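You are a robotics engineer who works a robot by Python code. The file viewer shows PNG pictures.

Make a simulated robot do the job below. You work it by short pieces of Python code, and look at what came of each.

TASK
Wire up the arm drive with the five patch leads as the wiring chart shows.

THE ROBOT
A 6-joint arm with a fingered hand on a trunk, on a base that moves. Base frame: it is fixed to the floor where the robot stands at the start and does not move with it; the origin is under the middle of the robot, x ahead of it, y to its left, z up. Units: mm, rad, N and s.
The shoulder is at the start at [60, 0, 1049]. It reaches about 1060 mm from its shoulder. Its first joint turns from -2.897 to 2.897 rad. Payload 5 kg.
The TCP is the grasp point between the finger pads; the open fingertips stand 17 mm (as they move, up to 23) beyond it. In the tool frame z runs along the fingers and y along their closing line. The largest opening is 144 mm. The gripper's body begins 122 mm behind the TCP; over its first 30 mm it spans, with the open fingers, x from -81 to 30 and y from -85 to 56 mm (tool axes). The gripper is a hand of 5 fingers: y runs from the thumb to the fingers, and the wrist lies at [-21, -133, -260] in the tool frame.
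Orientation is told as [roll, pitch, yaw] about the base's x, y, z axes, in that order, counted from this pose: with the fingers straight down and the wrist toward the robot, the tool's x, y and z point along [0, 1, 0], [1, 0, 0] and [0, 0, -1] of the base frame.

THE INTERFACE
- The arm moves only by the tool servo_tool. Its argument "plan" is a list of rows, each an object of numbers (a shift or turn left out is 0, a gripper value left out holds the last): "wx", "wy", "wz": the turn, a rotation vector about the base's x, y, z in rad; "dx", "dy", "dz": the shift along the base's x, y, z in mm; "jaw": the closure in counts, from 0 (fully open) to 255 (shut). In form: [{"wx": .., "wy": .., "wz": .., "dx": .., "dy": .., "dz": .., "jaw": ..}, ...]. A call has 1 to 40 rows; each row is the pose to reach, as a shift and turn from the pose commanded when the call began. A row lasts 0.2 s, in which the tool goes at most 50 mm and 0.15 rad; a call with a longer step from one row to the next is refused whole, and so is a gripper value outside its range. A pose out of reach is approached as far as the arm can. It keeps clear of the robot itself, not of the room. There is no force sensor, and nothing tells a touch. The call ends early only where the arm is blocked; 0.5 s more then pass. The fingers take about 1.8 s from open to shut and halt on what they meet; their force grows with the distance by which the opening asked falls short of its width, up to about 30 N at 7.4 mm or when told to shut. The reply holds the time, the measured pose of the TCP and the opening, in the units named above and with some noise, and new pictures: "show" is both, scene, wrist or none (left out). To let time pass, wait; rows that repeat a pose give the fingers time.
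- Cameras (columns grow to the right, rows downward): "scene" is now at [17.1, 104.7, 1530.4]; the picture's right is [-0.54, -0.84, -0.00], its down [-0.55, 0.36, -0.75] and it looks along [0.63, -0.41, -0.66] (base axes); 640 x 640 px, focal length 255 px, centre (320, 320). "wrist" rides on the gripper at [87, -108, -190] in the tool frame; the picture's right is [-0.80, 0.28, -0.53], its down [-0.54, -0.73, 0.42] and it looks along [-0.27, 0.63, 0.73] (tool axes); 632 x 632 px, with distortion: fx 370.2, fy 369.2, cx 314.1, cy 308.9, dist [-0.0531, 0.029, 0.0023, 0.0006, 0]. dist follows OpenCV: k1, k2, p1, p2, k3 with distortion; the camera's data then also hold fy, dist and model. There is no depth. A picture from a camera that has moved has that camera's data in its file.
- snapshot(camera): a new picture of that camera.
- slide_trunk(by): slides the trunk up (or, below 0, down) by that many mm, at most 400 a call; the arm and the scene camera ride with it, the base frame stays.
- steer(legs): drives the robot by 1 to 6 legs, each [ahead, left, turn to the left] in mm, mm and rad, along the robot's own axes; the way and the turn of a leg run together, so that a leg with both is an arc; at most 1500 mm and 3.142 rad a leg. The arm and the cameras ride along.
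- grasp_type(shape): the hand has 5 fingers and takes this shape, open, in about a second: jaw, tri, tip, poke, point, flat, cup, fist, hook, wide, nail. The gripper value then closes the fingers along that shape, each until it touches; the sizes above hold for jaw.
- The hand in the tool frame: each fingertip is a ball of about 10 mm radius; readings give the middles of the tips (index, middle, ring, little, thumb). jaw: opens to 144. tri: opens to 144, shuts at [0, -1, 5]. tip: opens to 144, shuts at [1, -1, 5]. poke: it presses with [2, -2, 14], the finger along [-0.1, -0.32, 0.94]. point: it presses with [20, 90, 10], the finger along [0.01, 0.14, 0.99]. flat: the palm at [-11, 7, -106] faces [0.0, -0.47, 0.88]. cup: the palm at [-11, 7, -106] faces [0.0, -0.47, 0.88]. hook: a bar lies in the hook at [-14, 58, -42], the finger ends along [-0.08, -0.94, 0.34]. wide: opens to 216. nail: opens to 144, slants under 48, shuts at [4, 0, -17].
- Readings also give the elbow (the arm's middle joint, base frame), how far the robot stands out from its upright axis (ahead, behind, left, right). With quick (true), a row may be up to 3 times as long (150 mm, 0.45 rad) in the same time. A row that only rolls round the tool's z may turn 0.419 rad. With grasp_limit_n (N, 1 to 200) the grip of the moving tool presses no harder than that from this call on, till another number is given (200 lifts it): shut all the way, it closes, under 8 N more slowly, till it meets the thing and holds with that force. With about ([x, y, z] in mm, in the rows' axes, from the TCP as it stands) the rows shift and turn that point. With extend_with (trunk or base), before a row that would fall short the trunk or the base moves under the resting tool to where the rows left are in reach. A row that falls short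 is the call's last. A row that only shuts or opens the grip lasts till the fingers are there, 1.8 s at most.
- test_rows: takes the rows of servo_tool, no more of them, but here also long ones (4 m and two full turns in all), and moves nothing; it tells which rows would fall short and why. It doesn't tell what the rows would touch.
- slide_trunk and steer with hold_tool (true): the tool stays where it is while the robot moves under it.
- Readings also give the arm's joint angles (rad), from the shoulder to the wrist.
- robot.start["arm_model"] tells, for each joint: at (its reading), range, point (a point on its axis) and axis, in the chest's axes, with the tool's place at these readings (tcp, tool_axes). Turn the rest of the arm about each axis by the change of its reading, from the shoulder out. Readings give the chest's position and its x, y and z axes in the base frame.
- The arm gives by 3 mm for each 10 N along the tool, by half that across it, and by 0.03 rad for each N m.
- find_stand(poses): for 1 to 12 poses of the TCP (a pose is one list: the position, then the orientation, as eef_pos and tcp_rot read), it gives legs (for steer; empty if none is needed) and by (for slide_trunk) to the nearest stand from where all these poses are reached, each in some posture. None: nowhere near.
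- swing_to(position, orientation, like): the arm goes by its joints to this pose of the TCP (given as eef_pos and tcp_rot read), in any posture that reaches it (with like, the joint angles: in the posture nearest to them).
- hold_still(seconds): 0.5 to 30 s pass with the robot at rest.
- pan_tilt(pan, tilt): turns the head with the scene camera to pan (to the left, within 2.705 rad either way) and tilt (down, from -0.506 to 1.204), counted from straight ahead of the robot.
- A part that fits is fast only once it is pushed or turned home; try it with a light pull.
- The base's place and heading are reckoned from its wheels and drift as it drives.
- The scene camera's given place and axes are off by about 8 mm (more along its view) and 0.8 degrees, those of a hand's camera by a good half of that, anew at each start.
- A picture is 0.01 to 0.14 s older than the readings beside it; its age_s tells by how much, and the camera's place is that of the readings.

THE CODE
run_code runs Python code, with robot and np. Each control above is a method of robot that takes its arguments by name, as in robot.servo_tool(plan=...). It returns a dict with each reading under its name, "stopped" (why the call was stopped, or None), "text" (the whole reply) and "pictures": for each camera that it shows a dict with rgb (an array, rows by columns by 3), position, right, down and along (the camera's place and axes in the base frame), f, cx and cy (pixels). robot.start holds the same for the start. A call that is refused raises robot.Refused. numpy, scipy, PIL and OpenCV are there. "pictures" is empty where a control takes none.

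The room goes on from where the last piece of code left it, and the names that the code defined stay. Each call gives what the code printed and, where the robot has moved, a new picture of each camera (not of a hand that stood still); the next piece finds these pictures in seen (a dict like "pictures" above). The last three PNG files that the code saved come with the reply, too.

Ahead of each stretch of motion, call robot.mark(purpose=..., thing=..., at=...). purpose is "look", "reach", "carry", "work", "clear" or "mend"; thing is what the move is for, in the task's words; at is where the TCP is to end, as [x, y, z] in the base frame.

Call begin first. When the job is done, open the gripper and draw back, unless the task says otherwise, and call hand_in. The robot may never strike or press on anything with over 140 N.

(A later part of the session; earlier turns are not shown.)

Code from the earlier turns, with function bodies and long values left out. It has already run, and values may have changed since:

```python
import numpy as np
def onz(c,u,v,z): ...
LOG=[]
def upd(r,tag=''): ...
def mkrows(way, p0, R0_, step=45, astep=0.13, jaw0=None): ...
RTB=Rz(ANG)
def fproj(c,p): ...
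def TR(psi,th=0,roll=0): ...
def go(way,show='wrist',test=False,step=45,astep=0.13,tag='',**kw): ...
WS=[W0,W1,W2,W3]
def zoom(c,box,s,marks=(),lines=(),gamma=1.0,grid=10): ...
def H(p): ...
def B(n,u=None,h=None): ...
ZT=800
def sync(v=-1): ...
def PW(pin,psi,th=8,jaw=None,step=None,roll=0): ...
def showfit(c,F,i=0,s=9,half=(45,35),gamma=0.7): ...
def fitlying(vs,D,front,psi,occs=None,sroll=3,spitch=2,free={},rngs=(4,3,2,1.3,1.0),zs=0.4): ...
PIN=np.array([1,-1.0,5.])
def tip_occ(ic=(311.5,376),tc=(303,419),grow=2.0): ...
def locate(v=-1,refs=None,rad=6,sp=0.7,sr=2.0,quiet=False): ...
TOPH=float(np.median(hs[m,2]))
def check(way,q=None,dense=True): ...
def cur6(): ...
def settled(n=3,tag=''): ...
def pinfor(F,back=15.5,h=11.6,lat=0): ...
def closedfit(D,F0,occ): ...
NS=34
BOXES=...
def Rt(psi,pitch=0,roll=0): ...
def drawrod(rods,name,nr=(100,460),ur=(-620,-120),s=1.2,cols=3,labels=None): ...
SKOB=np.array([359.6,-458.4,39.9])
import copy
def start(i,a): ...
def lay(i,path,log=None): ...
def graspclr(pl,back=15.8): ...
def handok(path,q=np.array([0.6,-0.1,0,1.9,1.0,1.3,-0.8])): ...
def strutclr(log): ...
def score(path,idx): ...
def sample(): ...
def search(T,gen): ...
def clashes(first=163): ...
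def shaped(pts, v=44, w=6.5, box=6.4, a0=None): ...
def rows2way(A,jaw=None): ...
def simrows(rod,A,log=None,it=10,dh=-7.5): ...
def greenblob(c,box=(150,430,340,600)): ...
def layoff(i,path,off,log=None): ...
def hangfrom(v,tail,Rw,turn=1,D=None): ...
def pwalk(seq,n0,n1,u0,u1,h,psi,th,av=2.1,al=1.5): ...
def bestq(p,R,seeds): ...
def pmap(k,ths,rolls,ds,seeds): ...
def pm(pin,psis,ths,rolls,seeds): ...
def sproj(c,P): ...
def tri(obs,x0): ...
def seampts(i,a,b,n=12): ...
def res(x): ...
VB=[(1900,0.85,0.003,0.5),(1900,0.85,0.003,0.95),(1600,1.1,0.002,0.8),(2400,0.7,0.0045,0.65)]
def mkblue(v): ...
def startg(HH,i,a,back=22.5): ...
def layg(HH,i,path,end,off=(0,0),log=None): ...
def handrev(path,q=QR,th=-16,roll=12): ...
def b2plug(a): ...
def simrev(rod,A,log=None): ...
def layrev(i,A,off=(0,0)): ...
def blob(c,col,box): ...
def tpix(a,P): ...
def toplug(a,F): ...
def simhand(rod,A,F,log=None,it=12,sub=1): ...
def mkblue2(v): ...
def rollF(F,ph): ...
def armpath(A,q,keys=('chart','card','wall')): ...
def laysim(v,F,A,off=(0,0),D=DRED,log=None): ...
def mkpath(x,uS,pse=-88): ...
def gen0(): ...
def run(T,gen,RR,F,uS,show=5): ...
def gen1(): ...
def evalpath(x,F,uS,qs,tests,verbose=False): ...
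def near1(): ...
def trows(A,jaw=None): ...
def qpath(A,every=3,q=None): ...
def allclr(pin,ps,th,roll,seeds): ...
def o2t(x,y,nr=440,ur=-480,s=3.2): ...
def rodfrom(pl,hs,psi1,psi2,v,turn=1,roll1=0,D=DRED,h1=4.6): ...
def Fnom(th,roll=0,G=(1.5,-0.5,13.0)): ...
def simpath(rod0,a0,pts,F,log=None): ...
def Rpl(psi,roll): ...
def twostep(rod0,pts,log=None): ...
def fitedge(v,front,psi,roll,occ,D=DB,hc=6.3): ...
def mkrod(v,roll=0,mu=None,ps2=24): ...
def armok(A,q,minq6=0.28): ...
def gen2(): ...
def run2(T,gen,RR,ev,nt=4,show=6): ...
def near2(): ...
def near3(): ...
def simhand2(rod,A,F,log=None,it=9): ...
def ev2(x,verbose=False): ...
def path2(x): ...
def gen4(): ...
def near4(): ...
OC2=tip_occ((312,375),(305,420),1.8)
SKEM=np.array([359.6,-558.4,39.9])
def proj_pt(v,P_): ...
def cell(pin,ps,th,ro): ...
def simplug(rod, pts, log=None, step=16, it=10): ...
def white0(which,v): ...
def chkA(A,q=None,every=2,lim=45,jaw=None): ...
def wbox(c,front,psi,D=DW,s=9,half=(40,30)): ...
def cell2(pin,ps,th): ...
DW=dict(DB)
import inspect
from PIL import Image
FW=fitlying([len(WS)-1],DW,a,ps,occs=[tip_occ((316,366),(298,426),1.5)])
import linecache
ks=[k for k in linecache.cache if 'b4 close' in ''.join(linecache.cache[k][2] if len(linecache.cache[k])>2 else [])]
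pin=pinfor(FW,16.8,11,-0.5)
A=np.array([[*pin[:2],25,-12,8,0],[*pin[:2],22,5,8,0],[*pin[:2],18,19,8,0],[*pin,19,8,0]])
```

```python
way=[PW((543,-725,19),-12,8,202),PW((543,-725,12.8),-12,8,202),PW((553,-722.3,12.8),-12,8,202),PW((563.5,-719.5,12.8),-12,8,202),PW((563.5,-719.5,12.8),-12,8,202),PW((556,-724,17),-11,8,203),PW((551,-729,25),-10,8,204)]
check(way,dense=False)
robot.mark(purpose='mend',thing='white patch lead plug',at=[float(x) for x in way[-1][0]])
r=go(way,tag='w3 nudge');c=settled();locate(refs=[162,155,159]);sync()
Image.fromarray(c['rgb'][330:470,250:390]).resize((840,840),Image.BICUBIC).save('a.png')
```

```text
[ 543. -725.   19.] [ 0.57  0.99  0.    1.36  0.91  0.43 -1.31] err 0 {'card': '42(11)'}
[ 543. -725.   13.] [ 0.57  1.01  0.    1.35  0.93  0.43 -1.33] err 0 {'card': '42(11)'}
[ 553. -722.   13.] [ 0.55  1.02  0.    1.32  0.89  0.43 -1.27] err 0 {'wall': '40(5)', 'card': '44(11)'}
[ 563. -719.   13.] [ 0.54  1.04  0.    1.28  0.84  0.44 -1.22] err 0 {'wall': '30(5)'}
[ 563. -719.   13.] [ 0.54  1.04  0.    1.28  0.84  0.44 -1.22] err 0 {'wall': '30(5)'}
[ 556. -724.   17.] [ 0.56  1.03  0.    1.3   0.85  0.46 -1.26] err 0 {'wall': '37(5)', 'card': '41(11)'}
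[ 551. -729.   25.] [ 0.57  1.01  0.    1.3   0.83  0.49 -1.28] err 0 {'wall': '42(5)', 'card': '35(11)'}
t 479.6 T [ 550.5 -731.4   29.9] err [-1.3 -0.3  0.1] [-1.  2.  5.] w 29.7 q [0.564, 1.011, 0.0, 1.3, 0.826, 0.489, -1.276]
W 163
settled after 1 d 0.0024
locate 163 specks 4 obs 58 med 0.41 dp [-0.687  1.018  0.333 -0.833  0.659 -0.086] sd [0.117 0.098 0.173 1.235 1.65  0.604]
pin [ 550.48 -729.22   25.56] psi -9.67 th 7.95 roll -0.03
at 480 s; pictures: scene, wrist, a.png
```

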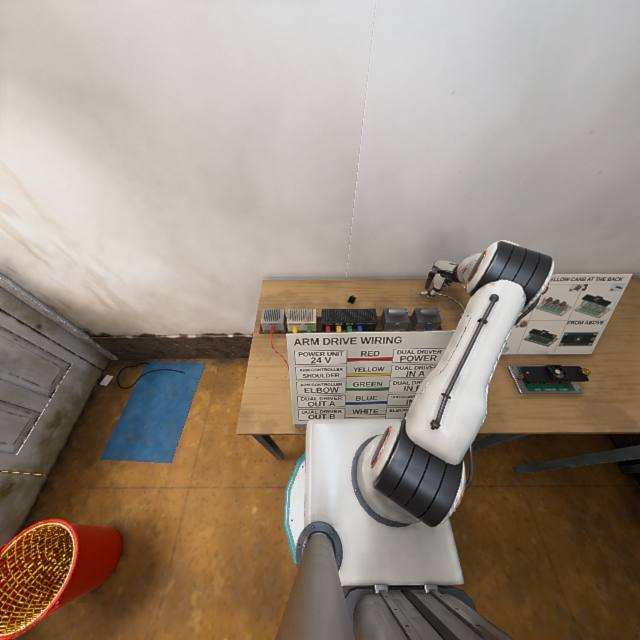

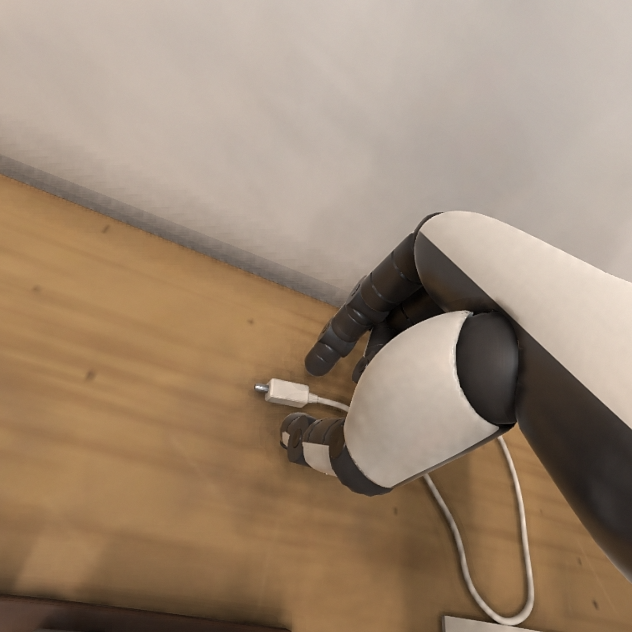

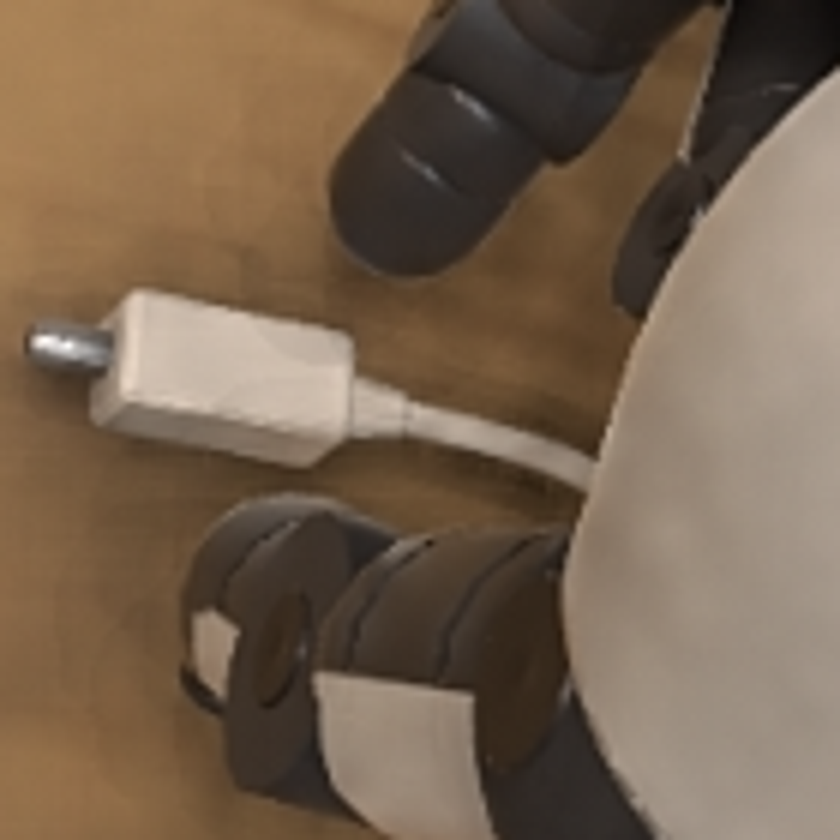

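```python
c=WS[-1]
a=H(onz(c,270,390,ZT+5));b=H(onz(c,309,397,ZT+5));print(a,b)
ps=np.degrees(np.arctan2(a[1]-b[1],a[0]-b[0]))-90;print(ps)
FW=fitlying([len(WS)-1],DW,a,ps,occs=[tip_occ((316,366),(298,426),1.5)])
showfit(c,FW,0,s=9).save('a.png')
g=pinfor(FW,16.8,11.5,-0.5);print(g)
for ps in (FW['psi'],FW['psi']-3,FW['psi']-6): chkA(np.array([[*g,ps,8,0]]))
for uv in [(345,408),(427,475),(447,515),(462,560),(480,605),(510,622),(530,600),(528,550),(518,490),(502,440)]: print(uv,H(onz(c,*uv,ZT+0.5)).round())
```

```text
[ 553.671 -710.442    5.   ] [ 557.371 -738.732    5.   ]
7.450910793623976
front [ 554.35 -709.35    4.18] psi 7.6 pitch up 3.6 roll 3.2 cost 27/116 {}
[ 556.083 -726.063   11.5  ]
0 [ 556 -726   12    8    8    0] [ 0.6   1.15  1.07  0.67  0.79 -1.53] e0 {'wall': '29(8)', 'card': '2(11)'}
0 [ 556 -726   12    5    8    0] [ 0.59  1.13  1.12  0.71  0.74 -1.49] e0 {'wall': '33(8)', 'card': '6(11)'}
0 [ 556 -726   12    2    8    0] [ 0.59  1.11  1.15  0.74  0.68 -1.45] e0 {'wall': '37(8)', 'card': '11(11)'}
(345, 408) [ 560. -770.    0.]
(427, 475) [ 528. -842.    0.]
(447, 515) [ 505. -858.    0.]
(462, 560) [ 479. -869.    0.]
(480, 605) [ 456. -881.    0.]
(510, 622) [ 450. -905.    0.]
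(530, 600) [ 464. -927.    0.]
(528, 550) [ 494. -934.    0.]
(518, 490) [ 536. -935.    0.]
(502, 440) [ 575. -926.    0.]
at 480 s; pictures: a.png
```

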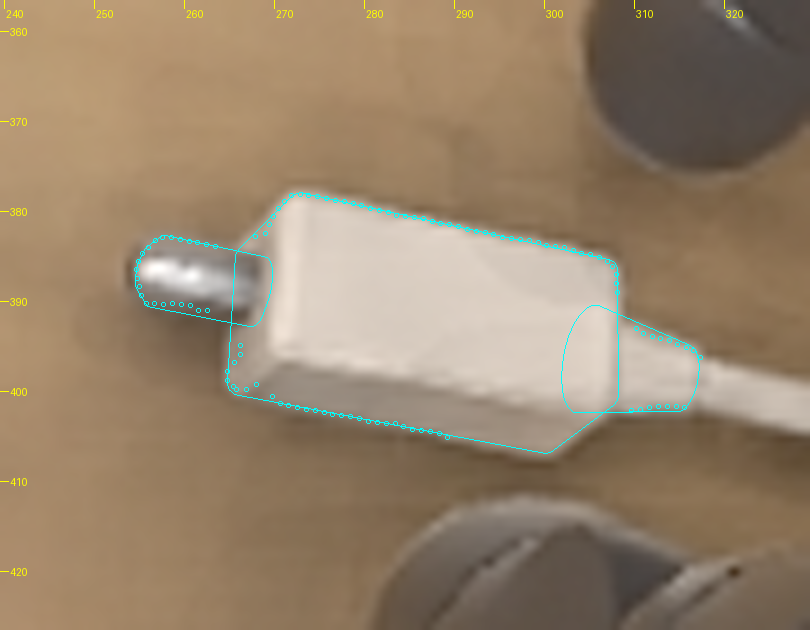

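```python
locate(161,refs=[162,159,160],quiet=True)
for i,c in enumerate(WS):
    if ('close' in c['tag'] or 'down' in c['tag'] or 'ease' in c['tag'] or 'reopen' in c['tag'] or 'grip' in c['tag']) and i>60:
        r_=c['r'];X=RTB.T@c['tR'];pin_=H(c['tp']+c['tR']@PIN)
        print(i,c['tag'],'pin',pin_.round(1),'th %.0f roll %.1f'%(np.degrees(np.arcsin(X[2,0])),np.degrees(np.arcsin(X[2,1]))),'read h %.1f'%(H(np.array(r_['eef_pos']))[2]),'w',r_['width'],r_['fingertips'][0],r_['fingertips'][4])
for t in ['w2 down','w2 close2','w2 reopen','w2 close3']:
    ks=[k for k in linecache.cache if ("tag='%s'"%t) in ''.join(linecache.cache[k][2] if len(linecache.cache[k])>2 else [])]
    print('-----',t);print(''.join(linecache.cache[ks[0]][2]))
```

```text
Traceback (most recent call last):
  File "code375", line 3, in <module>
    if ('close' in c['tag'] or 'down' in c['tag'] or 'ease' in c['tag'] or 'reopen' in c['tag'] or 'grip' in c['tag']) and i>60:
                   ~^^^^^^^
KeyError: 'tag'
at 480 s; pictures: none, as the robot has not moved
```

```python
for i,c in enumerate(WS):
    tg=c.get('tag','')
    if any(k in tg for k in('close','down','ease','reopen','grip')) and i>60:
        r_=c['r'];X=RTB.T@c['tR'];pin_=H(c['tp']+c['tR']@PIN)
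        print(i,tg,'pin',pin_.round(1),'th %.0f roll %.1f'%(np.degrees(np.arcsin(X[2,0])),np.degrees(np.arcsin(X[2,1]))),'read h %.1f'%(H(np.array(r_['eef_pos']))[2]),'w',r_['width'],r_['fingertips'][0],r_['fingertips'][4])
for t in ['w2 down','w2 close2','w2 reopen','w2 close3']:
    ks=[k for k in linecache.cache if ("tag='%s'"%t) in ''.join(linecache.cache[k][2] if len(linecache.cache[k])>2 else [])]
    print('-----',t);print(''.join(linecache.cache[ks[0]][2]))
```

```text
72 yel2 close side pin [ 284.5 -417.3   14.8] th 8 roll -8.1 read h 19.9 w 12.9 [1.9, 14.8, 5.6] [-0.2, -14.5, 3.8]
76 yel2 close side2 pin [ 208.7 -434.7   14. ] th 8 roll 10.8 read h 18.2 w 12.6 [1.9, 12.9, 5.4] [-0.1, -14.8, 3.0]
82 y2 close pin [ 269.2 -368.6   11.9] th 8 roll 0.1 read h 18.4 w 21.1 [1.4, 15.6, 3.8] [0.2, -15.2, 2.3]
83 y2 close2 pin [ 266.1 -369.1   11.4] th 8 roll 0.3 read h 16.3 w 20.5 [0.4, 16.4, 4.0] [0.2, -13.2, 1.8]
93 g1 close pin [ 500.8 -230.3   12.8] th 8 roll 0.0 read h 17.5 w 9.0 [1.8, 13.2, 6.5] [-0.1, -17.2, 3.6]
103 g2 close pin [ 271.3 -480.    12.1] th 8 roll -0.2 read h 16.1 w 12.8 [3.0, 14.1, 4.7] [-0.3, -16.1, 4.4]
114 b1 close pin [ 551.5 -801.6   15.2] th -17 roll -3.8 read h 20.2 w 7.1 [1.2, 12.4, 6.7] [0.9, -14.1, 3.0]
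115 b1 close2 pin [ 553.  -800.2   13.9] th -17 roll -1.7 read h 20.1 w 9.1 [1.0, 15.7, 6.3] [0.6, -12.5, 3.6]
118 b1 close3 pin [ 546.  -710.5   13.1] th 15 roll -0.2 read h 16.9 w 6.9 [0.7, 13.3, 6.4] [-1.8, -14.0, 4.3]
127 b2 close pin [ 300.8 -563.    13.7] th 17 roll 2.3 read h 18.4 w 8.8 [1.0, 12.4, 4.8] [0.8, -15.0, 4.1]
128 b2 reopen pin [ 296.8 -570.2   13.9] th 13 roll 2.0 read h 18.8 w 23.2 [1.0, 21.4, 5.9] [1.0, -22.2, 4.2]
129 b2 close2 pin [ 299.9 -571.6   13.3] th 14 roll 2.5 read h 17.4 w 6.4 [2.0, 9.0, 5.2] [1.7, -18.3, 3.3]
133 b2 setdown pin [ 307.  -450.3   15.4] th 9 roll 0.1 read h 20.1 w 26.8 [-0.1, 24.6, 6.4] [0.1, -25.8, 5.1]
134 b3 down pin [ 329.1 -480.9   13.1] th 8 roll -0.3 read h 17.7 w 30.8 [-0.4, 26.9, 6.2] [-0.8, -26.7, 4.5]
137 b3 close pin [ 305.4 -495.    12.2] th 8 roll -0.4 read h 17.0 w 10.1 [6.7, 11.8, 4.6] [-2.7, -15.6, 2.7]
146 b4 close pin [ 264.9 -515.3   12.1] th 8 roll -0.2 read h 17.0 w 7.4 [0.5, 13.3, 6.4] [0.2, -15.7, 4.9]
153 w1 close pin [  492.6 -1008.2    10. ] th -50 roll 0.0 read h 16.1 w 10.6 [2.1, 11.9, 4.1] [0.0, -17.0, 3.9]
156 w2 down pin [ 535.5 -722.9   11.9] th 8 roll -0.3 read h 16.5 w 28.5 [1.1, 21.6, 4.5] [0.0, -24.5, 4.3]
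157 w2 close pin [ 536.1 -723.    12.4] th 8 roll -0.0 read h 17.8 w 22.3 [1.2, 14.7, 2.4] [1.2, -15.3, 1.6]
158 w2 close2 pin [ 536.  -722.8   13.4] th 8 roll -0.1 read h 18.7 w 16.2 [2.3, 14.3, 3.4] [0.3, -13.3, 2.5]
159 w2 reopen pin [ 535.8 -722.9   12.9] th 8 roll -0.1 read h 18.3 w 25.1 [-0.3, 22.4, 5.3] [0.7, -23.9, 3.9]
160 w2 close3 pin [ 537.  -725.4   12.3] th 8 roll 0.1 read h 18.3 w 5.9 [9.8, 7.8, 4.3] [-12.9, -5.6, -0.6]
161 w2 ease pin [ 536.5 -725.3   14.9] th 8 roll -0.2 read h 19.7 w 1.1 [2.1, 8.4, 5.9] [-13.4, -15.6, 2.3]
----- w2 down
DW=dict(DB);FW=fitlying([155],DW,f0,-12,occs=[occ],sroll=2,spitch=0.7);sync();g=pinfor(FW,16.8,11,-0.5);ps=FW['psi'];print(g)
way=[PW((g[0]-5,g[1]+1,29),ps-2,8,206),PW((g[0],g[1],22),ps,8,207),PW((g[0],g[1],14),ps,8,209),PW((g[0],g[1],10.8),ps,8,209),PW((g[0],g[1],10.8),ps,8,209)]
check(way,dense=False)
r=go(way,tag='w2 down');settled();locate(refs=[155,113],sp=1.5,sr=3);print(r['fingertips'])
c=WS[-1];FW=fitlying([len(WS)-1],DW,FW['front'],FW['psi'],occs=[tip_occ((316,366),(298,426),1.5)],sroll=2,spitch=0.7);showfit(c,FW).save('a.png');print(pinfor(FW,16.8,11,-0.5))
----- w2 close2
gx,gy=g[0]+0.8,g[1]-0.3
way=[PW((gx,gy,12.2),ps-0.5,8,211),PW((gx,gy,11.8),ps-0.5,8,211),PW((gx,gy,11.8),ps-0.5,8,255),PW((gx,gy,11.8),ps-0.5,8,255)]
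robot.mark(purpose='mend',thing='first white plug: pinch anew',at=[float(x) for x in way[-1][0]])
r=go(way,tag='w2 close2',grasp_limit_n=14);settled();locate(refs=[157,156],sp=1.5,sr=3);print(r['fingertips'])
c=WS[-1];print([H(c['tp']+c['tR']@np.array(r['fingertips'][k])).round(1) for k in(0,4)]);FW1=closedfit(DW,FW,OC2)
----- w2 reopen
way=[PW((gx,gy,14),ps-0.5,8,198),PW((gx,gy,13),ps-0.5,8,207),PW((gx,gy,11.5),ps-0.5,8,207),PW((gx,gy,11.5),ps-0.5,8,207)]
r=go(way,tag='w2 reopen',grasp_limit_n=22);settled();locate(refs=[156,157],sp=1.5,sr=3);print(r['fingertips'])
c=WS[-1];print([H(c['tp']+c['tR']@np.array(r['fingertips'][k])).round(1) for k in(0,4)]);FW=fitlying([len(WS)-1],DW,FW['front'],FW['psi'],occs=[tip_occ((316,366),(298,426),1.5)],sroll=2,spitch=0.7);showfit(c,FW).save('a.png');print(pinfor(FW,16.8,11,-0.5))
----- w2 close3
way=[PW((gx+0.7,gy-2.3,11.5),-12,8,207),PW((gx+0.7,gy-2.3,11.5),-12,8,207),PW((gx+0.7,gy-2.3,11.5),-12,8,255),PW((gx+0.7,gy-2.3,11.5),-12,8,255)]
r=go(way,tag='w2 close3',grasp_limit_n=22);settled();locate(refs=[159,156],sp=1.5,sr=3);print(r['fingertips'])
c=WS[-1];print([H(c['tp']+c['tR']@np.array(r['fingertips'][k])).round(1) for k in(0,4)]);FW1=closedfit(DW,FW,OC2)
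at 480 s; pictures: none, as the robot has not moved
```

```python
FW=fitlying([163],DW,FW['front'],6,occs=[tip_occ((316,366),(298,426),1.5)],sroll=2,spitch=0.7)
g=pinfor(FW,17.0,11.8,-0.5);print(g);ps=2.5;th=7
way=[PW((g[0]-2,g[1]-1,23),ps-6,th+0.4,205),PW((g[0],g[1],19),ps,th,207),PW((g[0],g[1],14),ps,th,208),PW((g[0],g[1],11.8),ps,th,209),PW((g[0],g[1],11.8),ps,th,209),PW((g[0],g[1],11.8),ps,th,255),PW((g[0],g[1],11.8),ps,th,255)]
check(way[:4],dense=False)
robot.mark(purpose='reach',thing='white patch lead, first plug',at=[float(x) for x in way[-1][0]])
r=go(way,tag='w3 close',grasp_limit_n=14);settled();locate(refs=[163,162],sp=1.5,sr=3);print(r['fingertips'])
c=WS[-1];print([H(c['tp']+c['tR']@np.array(r['fingertips'][k])).round(1) for k in(0,4)]);FW1=closedfit(DW,FW,OC2)
```

```text
front [ 554.36 -709.34    4.21] psi 6.2 pitch up 0.4 roll 2.2 cost 35/119 {}
[ 555.693 -726.297   11.8  ]
[ 554. -727.   23.] [ 0.58  1.05  0.    1.24  0.78  0.58 -1.37] err 0 {'wall': '39(5)', 'card': '24(11)'}
[ 556. -726.   19.] [ 0.59  1.09  0.    1.17  0.73  0.68 -1.46] err 0 {'wall': '36(8)', 'card': '15(11)'}
[ 556. -726.   14.] [ 0.59  1.1   0.    1.16  0.73  0.67 -1.46] err 0 {'wall': '36(8)', 'card': '14(11)'}
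[ 556. -726.   12.] [ 0.59  1.1   0.    1.16  0.74  0.67 -1.47] err 0 {'wall': '36(8)', 'card': '13(11)'}
t 481.6 T [ 557.3 -729.5   17.8] err [ 0.2 -1.7  1.2] [ 6.  4. -3.] w 5.6 q [0.578, 1.105, 0.0, 1.145, 0.712, 0.679, -1.436]
W 164
settled after 1 d 0.0025
locate 164 specks 3 obs 31 med 0.4 dp [ 0.095 -0.117 -0.146 -0.208 -0.164  0.347] sd [0.182 0.124 0.319 2.029 2.553 1.133]
pin [ 556.12 -727.13   12.99] psi 2.42 th 7.20 roll -0.33
[[1.3, 14.2, 6.1], [-12.9, -5.9, -67.6], [-35.3, -9.7, -78.9], [-51.8, -11.5, -87.5], [-0.2, -17.9, 4.2]]
[array([ 571.3, -726.1,   11.8]), array([ 539.3, -729.1,   13.7])]
front [ 554.71 -708.96    4.24] psi 5.9 pitch up 1.8 roll 2.6 cost 15/78 {}
G [ 3.07 -0.68 14.55] tip [27.02 -2.14 16.83] ypr [-3.5  5.4  2.4]
at 482 s; pictures: scene, wrist, a.png
```

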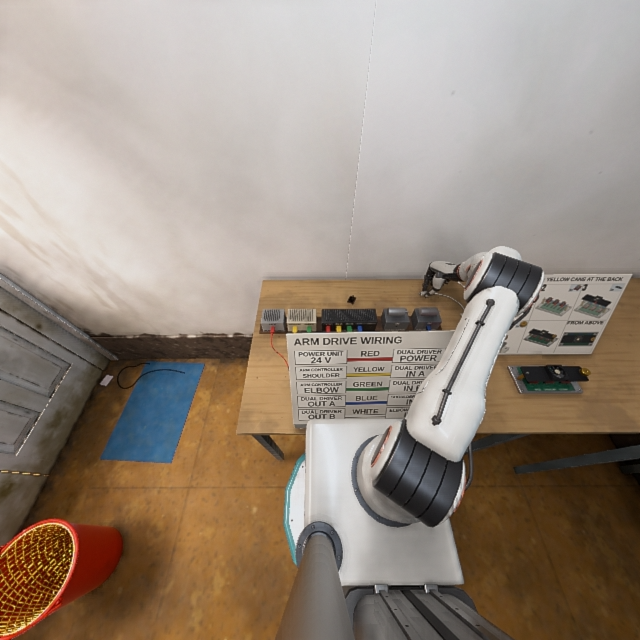

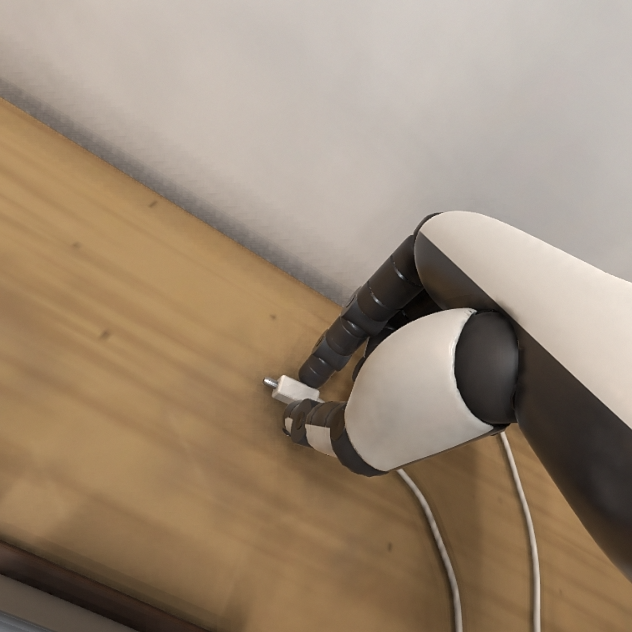

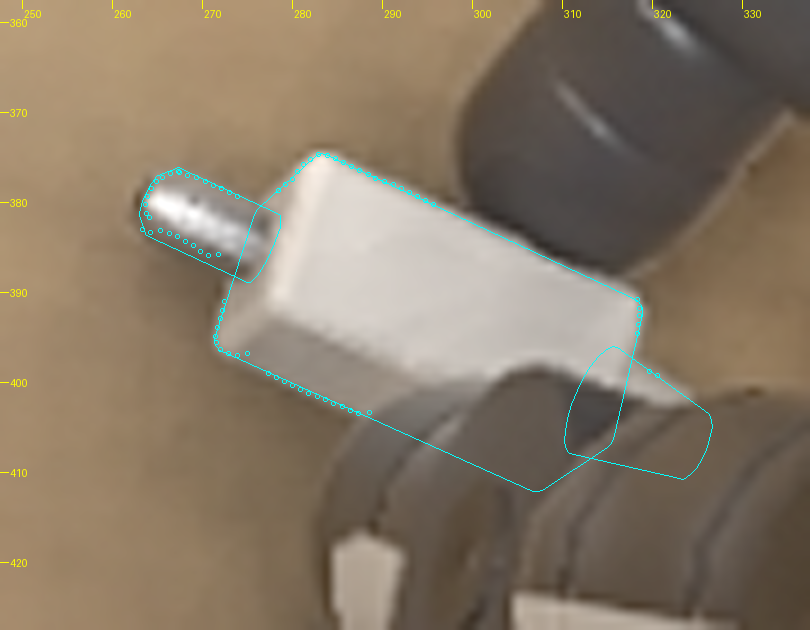

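```python
for k in range(3):
    s=robot.snapshot(camera='wrist');print({k:v for k,v in s.items() if k in('time_s','width','fingertips','eef_pos')})
print(list(s.keys()))
c=settled()
ims=[Image.fromarray(WS[i]['rgb'][350:450,250:350]).resize((500,500),Image.BICUBIC) for i in (164,146,118,137)]
o=Image.new('RGB',(1000,1000))
for i,m in enumerate(ims): o.paste(m,(500*(i%2),500*(i//2)))
o.save('a.png')
```

```text
{}
{}
{}
['stopped', 'text', 'taken', 'pictures']
settled after 1 d 0.0042
at 482 s; pictures: a.png
```

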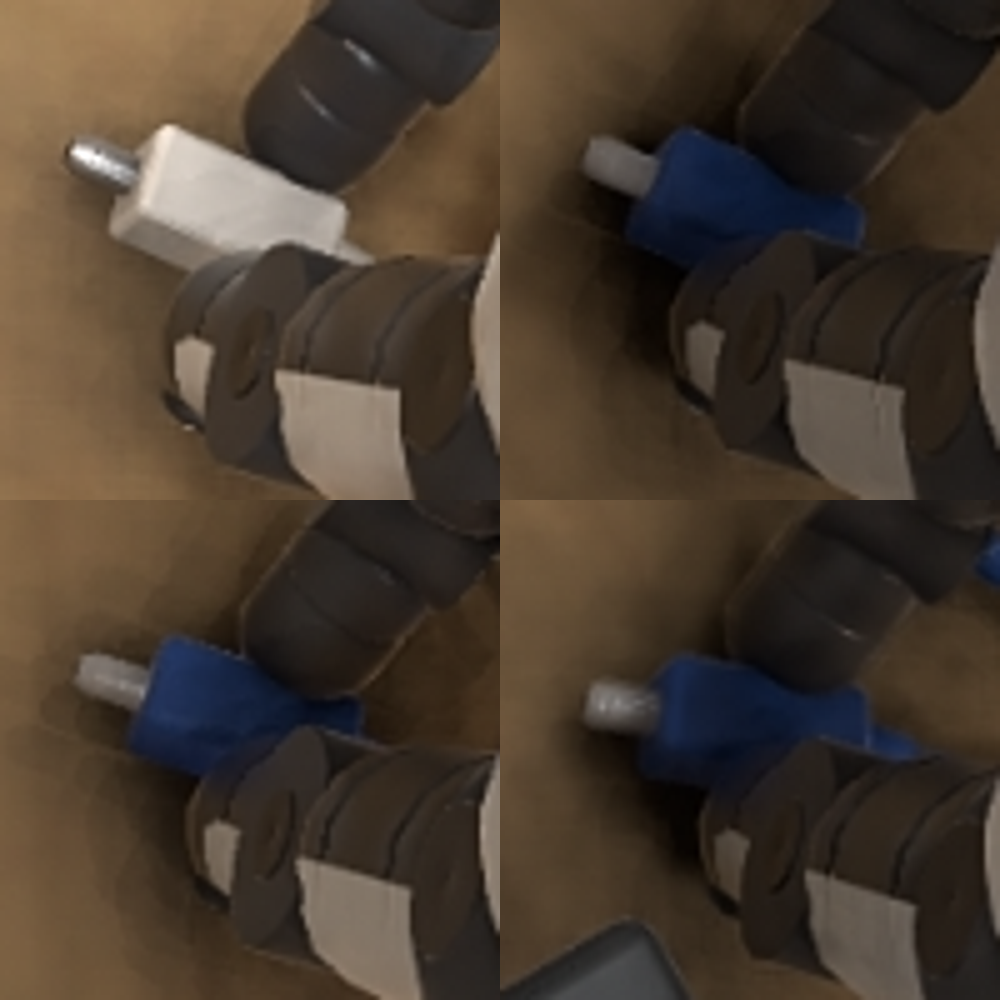

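```python
w_=PW((g[0],g[1],11.1),ps,th,255)
r=go([w_,w_,w_],tag='w3 close2',grasp_limit_n=14);settled();locate(refs=[164,163],sp=1.5,sr=3);print(r['fingertips'])
c=WS[-1];print([H(c['tp']+c['tR']@np.array(r['fingertips'][k])).round(1) for k in(0,4)]);FW1=closedfit(DW,FW,OC2)
```

```text
t 482.7 T [ 556.8 -730.    17.2] err [-0.4 -2.1  1.3] [ 5.  4. -1.] w 8.4 q [0.578, 1.105, 0.0, 1.147, 0.714, 0.679, -1.438]
W 165
settled after 1 d 0.0022
locate 165 specks 3 obs 55 med 0.22 dp [ 0.492  0.087  1.059 -0.188  2.    -0.628] sd [0.05  0.05  0.109 0.679 0.967 0.381]
pin [ 555.99 -727.07   12.51] psi 2.45 th 7.17 roll -0.40
[[1.8, 12.9, 5.2], [-13.0, -5.5, -80.6], [-34.4, -9.1, -91.0], [-51.8, -8.8, -99.8], [-0.2, -15.6, 3.7]]
[array([ 569.8, -725.7,   12.3]), array([ 541.5, -729. ,   13.8])]
front [ 554.49 -708.8     4.27] psi 6.7 pitch up 1.3 roll 2.1 cost 17/75 {}
G [ 3.26 -0.56 13.94] tip [27.17 -2.34 16.4 ] ypr [-4.2  5.9  1.8]
at 483 s; pictures: scene, wrist, a.png
```

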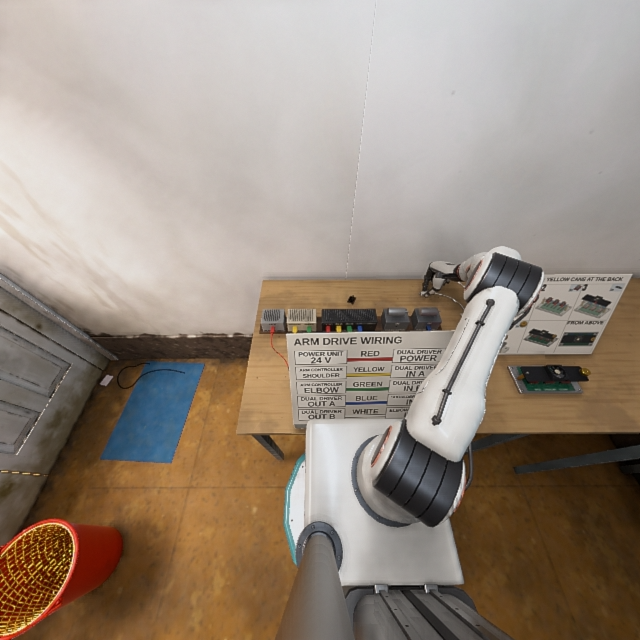

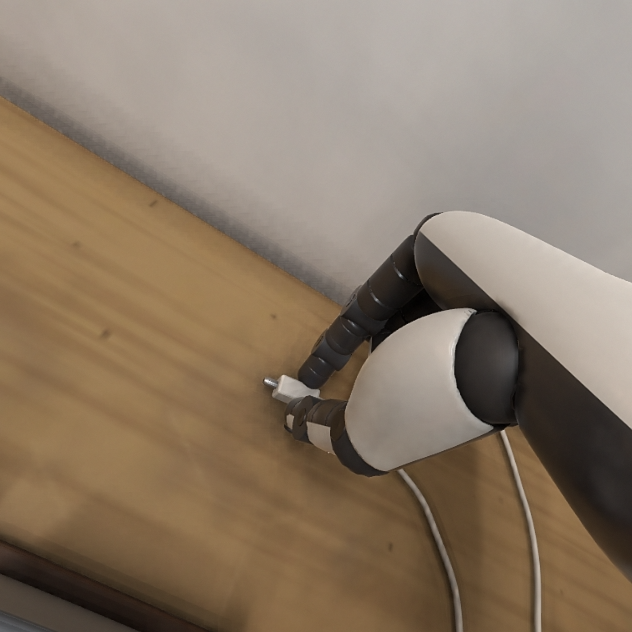

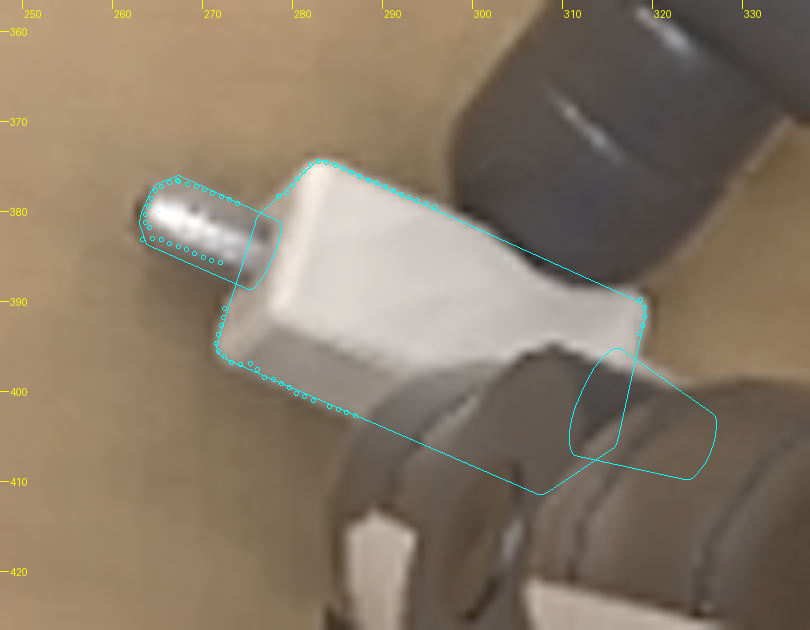

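```python
ks=[k for k in linecache.cache if k.startswith('code') and 'class Rod' in ''.join(linecache.cache[k][2])]
print(ks);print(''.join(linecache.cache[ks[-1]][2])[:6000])
ks=[k for k in linecache.cache if k.startswith('code') and 'chkA(' in ''.join(linecache.cache[k][2])]
print(ks)
```

```text
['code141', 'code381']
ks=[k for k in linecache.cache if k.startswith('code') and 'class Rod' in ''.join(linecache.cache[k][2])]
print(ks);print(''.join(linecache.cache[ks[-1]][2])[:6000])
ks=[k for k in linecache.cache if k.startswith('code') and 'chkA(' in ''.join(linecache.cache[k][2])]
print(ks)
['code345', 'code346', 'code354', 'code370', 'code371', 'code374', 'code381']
at 483 s; pictures: none, as the robot has not moved
```

```python
sync();a0=cur6();print(np.round(a0,1))
pC=[(548,-727,30,-4,7,0),(505,-735,75,-25,7,5),(440,-738,125,-48,7,9),(365,-735,132,-66,7,8),(318,-690,105,-78,7,4),(308,-600,82,-84,7,0),(310,-510,66,-88,7,0),(318,-463,54,-91,7,0),(326,-459,49,-92,7,0)]
A=shaped(pC,v=30,w=6,box=1.5);q=chkA(A,every=2,lim=40);print(trows(A))
def hand2plug(A): return [(a[0],a[1],a[2]-8.5,a[3]+4,a[4]-7,-a[5]*0) for a in A]
rods0=[]
for v in VB:
    rod,n0=white0('a',v)
    simplug(rod,[(492.3,-1015.5,4.6,0,0,0),(493,-1012,8,-12,0,0),(499,-969,11,-13,0,0),(517,-854,13,-17,0,0),(523,-720,10,-19,0,0),(537,-725,4.6,-11,0,0),(540,-729,4.6,50,0,0),(541,-729,4.6,19,0,0),(556,-726,4.6,6,0,0)]);rods0.append(rod);print(rod.plug())
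drawrod([r_.P for r_ in rods0],'a.png',nr=(390,660),ur=(-1130,-650),s=0.9,cols=2)
c=WS[163];zoom(c,(250,330,632,632),2.2,lines=[fproj(c,B(r_.P[:NS])) for r_ in rods0],grid=50).save('b.png')
s=robot.snapshot(camera='scene')['pictures']['scene'];Image.fromarray(s['rgb'][240:360,390:510]).resize((840,840),Image.BICUBIC).save('c.png')
```

```text
[ 556.  -727.1   12.5    2.4    7.2    0.4]
0 [ 554 -727   18    0    7    0] [ 0.58  1.08  1.19  0.74  0.64 -1.43] e0 {'wall': '39(8)', 'card': '17(11)'}
2 [ 536 -729   45  -11    7    1] [ 0.57  0.94  1.37  0.78  0.47 -1.22] e0 {}
4 [ 512 -734   69  -22    7    4] [ 0.56  0.84  1.47  0.53  0.39 -0.78] e0 {}
6 [ 483 -737   97  -34    7    7] [ 0.56  0.73  1.58  0.2   0.37 -0.28] e0 {'units': '35(0)', 'card': '36(10)'}
8 [ 449 -738  122  -45    7    9] [ 0.56  0.62  1.69 -0.11  0.38  0.18] e0 {'units': '20(0)', 'card': '11(9)'}
10 [ 404 -737  130  -57    7    9] [ 0.56  0.51  1.85 -0.44  0.35  0.69] e0 {'units': '19(0)', 'card': '10(8)'}
12 [ 354 -730  129  -69    7    7] [ 0.55  0.4   2.03 -0.87  0.36  1.29] e0 {'units': '25(3)'}
14 [ 319 -689  105  -78    7    4] [ 0.43  0.36  2.21 -1.41  0.47  2.02] e0 {}
16 [ 310 -633   89  -82    7    1] [ 0.26  0.36  2.29 -1.55  0.63  2.31] e0 {'chart': '33(11)'}
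18 [ 308 -575   77  -85    7    0] [ 0.09  0.39  2.31 -1.49  0.75  2.41] e0 {'chart': '33(11)'}
20 [ 310 -516   67  -88    7    0] [-0.07  0.43  2.29 -1.38  0.84  2.45] e0 {'chart': '34(16)', 'units': '38(3)'}
22 [ 320 -464   53  -91    7    0] [-0.2   0.51  2.2  -1.27  0.92  2.47] e0 {'units': '28(0)'}
23 [ 326 -459   49  -92    7    0] [-0.21  0.53  2.17 -1.25  0.94  2.47] e0 {'units': '21(0)'}
(24, 'every row is in reach\nfingertips at the last pose, as now bent (base frame): [[864.0, -224.0, 848.0], [844.0, -201.0, 930.0], [822.0, -192.0, 939.0], [804.0, -188.0, 945.0], [868.0, -196.0, 848.0]]')
[ 647.5 -906.8    4.5  -46.6    0.5   -0.4]
[  599.1 -1003.9     4.4   -76.2     0.3     0.7]
[  605.7 -1007.4     4.5   -99.8     0.3    -0. ]
[ 646.9 -944.6    4.6  -57.3    0.8   -0.7]
at 483 s; pictures: scene, wrist, a.png, b.png, c.png
```

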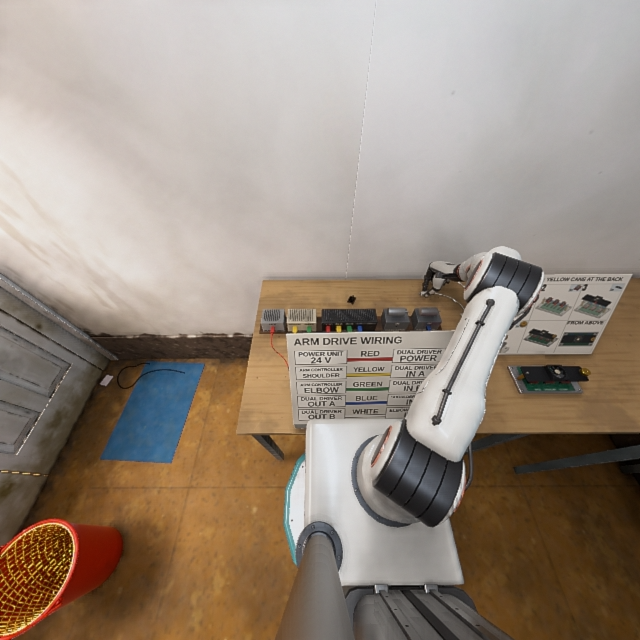

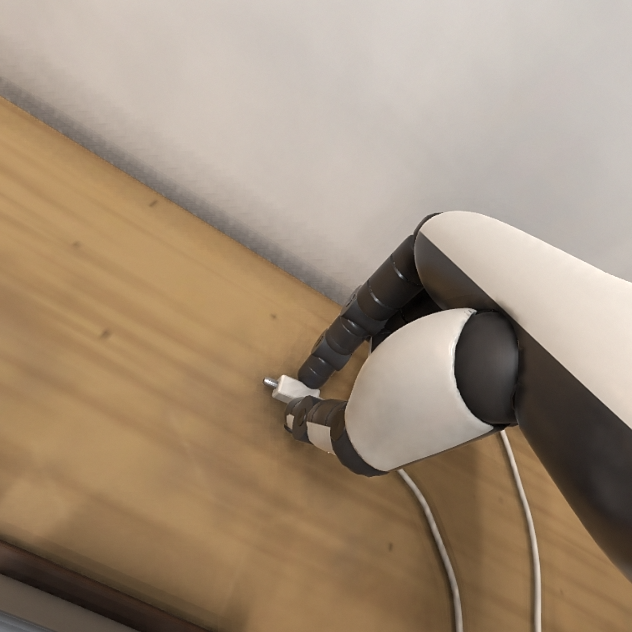

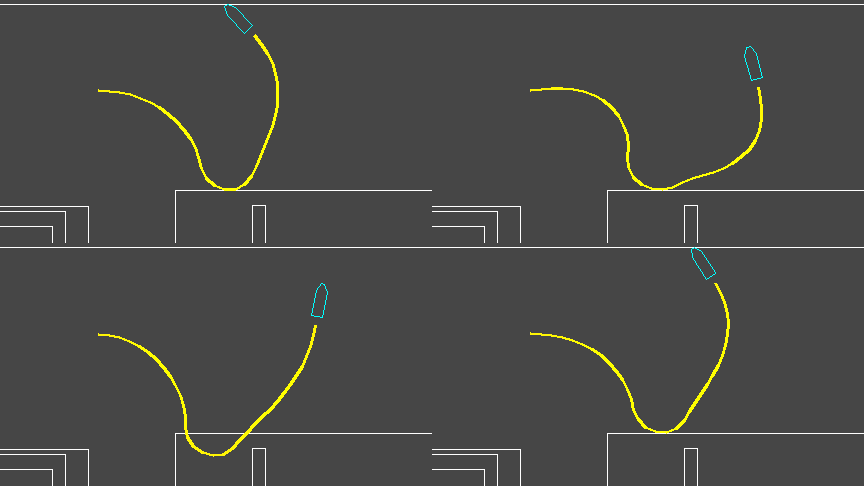

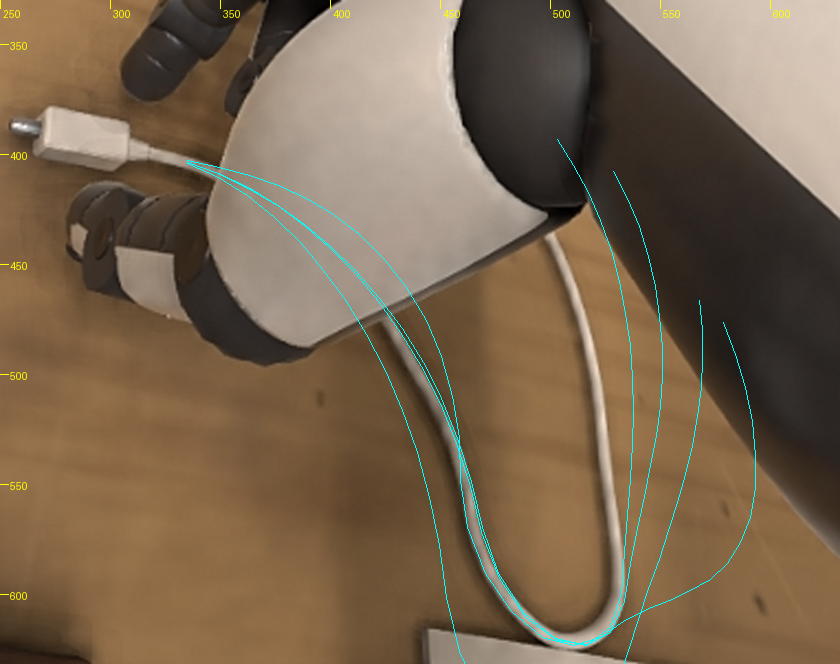

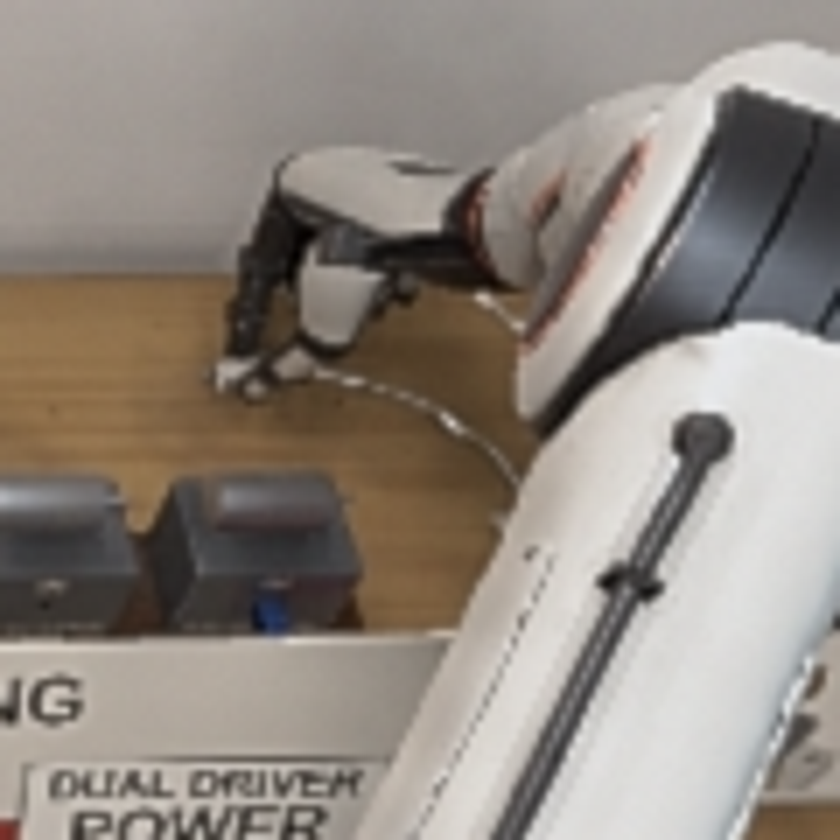

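```python
VW=[(1900,0.85,0.003,0.35),(1900,0.85,0.003,0.5),(2400,0.7,0.0045,0.4),(1600,1.1,0.002,0.4)]
rods0=[]
for v in VW:
    rod,n0=white0('a',v)
    simplug(rod,[(492.3,-1015.5,4.6,0,0,0),(493,-1012,8,-12,0,0),(499,-969,11,-13,0,0),(517,-854,13,-17,0,0),(523,-720,10,-19,0,0),(537,-725,4.6,-11,0,0),(540,-729,4.6,50,0,0),(541,-729,4.6,19,0,0),(556,-726,4.6,6,0,0)]);rods0.append(rod);print(rod.plug())
def simA(A,rods,name,k=6):
    out=[];lab=[];res=[]
    for r0 in rods:
        rod=copy.deepcopy(r0);log=[];P=[(a[0],a[1],a[2]-8.5,a[3]+4,a[4]-7,a[5]*SG) for a in np.r_[[cur6()],A]]
        simplug(rod,P,log);res.append(rod);M=np.array([l[3] for l in log]);print('end',rod.plug(),'Mmax',np.abs(M).max(0).round(),'Mend',M[-1].round())
        if len(out)<2*k:
            for i in np.linspace(0,len(log)-1,k+1)[1:].astype(int): out.append(log[i][1]);lab.append(str(log[i][0][:4].round())+str(log[i][3].round()))
    drawrod(out,name,nr=(190,660),ur=(-1030,-400),s=0.55,cols=3,labels=lab);return res
X=RTB.T@TR(0,0,10);print(X.round(2),Rt(0,0,10).round(2))
SG=1 if (X[0,2]*Rt(0,0,10)[0,2]<0) else -1;print(SG)
pC=[(548,-726,30,-4,7,0),(508,-728,78,-24,7,4),(442,-730,130,-47,7,8),(365,-728,136,-66,7,7),(318,-686,108,-78,7,4),(308,-600,82,-84,7,0),(310,-510,66,-90,7,0),(318,-463,54,-93,7,0),(326,-459,49,-94,7,0)]
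A=shaped(pC,v=30,w=6,box=1.5);q=chkA(A,every=1,lim=30)
res=simA(A,rods0,'a.png')
```

```text
[ 648.  -867.9    4.5  -39.9    0.5   -0.3]
[ 647.5 -906.8    4.5  -46.6    0.5   -0.4]
[ 647.8 -894.6    4.5  -44.     0.7   -0.4]
[ 648.  -871.5    4.5  -40.4    0.3   -0.3]
[[-0.    0.98 -0.17]
 [ 1.    0.   -0.  ]
 [ 0.   -0.17 -0.98]] [[ 0.   -0.98  0.17]
 [ 1.    0.   -0.  ]
 [ 0.    0.17  0.98]]
1
0 [ 554 -727   18    0    7    0] [ 0.58  1.08  1.19  0.74  0.64 -1.43] e0 {'card': '17(11)'}
1 [ 546 -726   32   -5    7    0] [ 0.58  1.    1.29  0.79  0.55 -1.36] e0 {}
2 [ 537 -726   46  -11    7    1] [ 0.57  0.94  1.38  0.79  0.47 -1.23] e0 {}
3 [ 525 -727   60  -16    7    2] [ 0.56  0.88  1.44  0.7   0.41 -1.04] e0 {}
4 [ 513 -728   73  -22    7    4] [ 0.55  0.82  1.5   0.57  0.37 -0.8 ] e0 {}
5 [ 499 -728   88  -28    7    5] [ 0.55  0.76  1.56  0.4   0.34 -0.54] e0 {}
6 [ 484 -729  104  -33    7    6] [ 0.54  0.7   1.61  0.2   0.34 -0.26] e0 {}
7 [ 467 -730  118  -39    7    7] [ 0.54  0.64  1.66  0.02  0.36 -0.01] e0 {'card': '27(9)'}
8 [ 449 -730  128  -45    7    8] [ 0.54  0.59  1.72 -0.14  0.36  0.23] e0 {'units': '24(0)', 'card': '21(9)'}
9 [ 428 -730  132  -51    7    8] [ 0.54  0.54  1.8  -0.31  0.34  0.49] e0 {'units': '20(0)', 'card': '11(8)'}
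10 [ 404 -729  134  -57    7    8] [ 0.54  0.48  1.88 -0.5   0.34  0.77] e0 {'units': '23(0)', 'card': '19(8)'}
11 [ 379 -729  136  -63    7    7] [ 0.54  0.43  1.96 -0.7   0.34  1.05] e0 {'units': '24(0)'}
12 [ 356 -724  133  -68    7    7] [ 0.53  0.39  2.04 -0.92  0.36  1.35] e0 {'units': '24(3)'}
13 [ 333 -708  122  -74    7    5] [ 0.49  0.36  2.14 -1.19  0.4   1.72] e0 {'units': '29(3)'}
14 [ 319 -685  108  -78    7    4] [ 0.43  0.35  2.22 -1.39  0.47  2.01] e0 {}
15 [ 313 -660   98  -80    7    2] [ 0.35  0.35  2.26 -1.5   0.55  2.19] e0 {}
16 [ 310 -632   90  -82    7    1] [ 0.25  0.36  2.3  -1.54  0.63  2.31] e0 {}
17 [ 308 -602   83  -84    7    0] [ 0.16  0.37  2.31 -1.53  0.7   2.38] e0 {}
18 [ 308 -574   77  -86    7    0] [ 0.08  0.39  2.31 -1.48  0.75  2.41] e0 {}
19 [ 309 -545   72  -88    7    0] [ 0.    0.41  2.29 -1.42  0.81  2.43] e0 {}
20 [ 310 -516   67  -90    7    0] [-0.08  0.44  2.27 -1.36  0.86  2.44] e0 {}
21 [ 313 -486   61  -91    7    0] [-0.15  0.47  2.24 -1.29  0.9   2.46] e0 {}
22 [ 320 -464   53  -93    7    0] [-0.21  0.52  2.18 -1.24  0.94  2.46] e0 {'units': '27(0)'}
23 [ 326 -459   49  -94    7    0] [-0.22  0.54  2.16 -1.23  0.96  2.46] e0 {'units': '20(0)'}
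end [ 462.2 -814.3    4.3 -128.9   -0.7   89. ] Mmax [  5.  47. 101.] Mend [ 4. 21. 80.]
end [ 455.4 -821.4    4.5 -120.9    0.5    1. ] Mmax [  3.  48. 122.] Mend [  2.  32. 112.]
end [ 466.3 -809.1    4.3 -124.8   -1.1    2.2] Mmax [  4.  62. 128.] Mend [  1.  36. 102.]
end [ 463.7 -813.4    4.3 -128.4   -0.6   89.1] Mmax [ 5. 37. 84.] Mend [ 5. 16. 67.]
at 483 s; pictures: a.png
```

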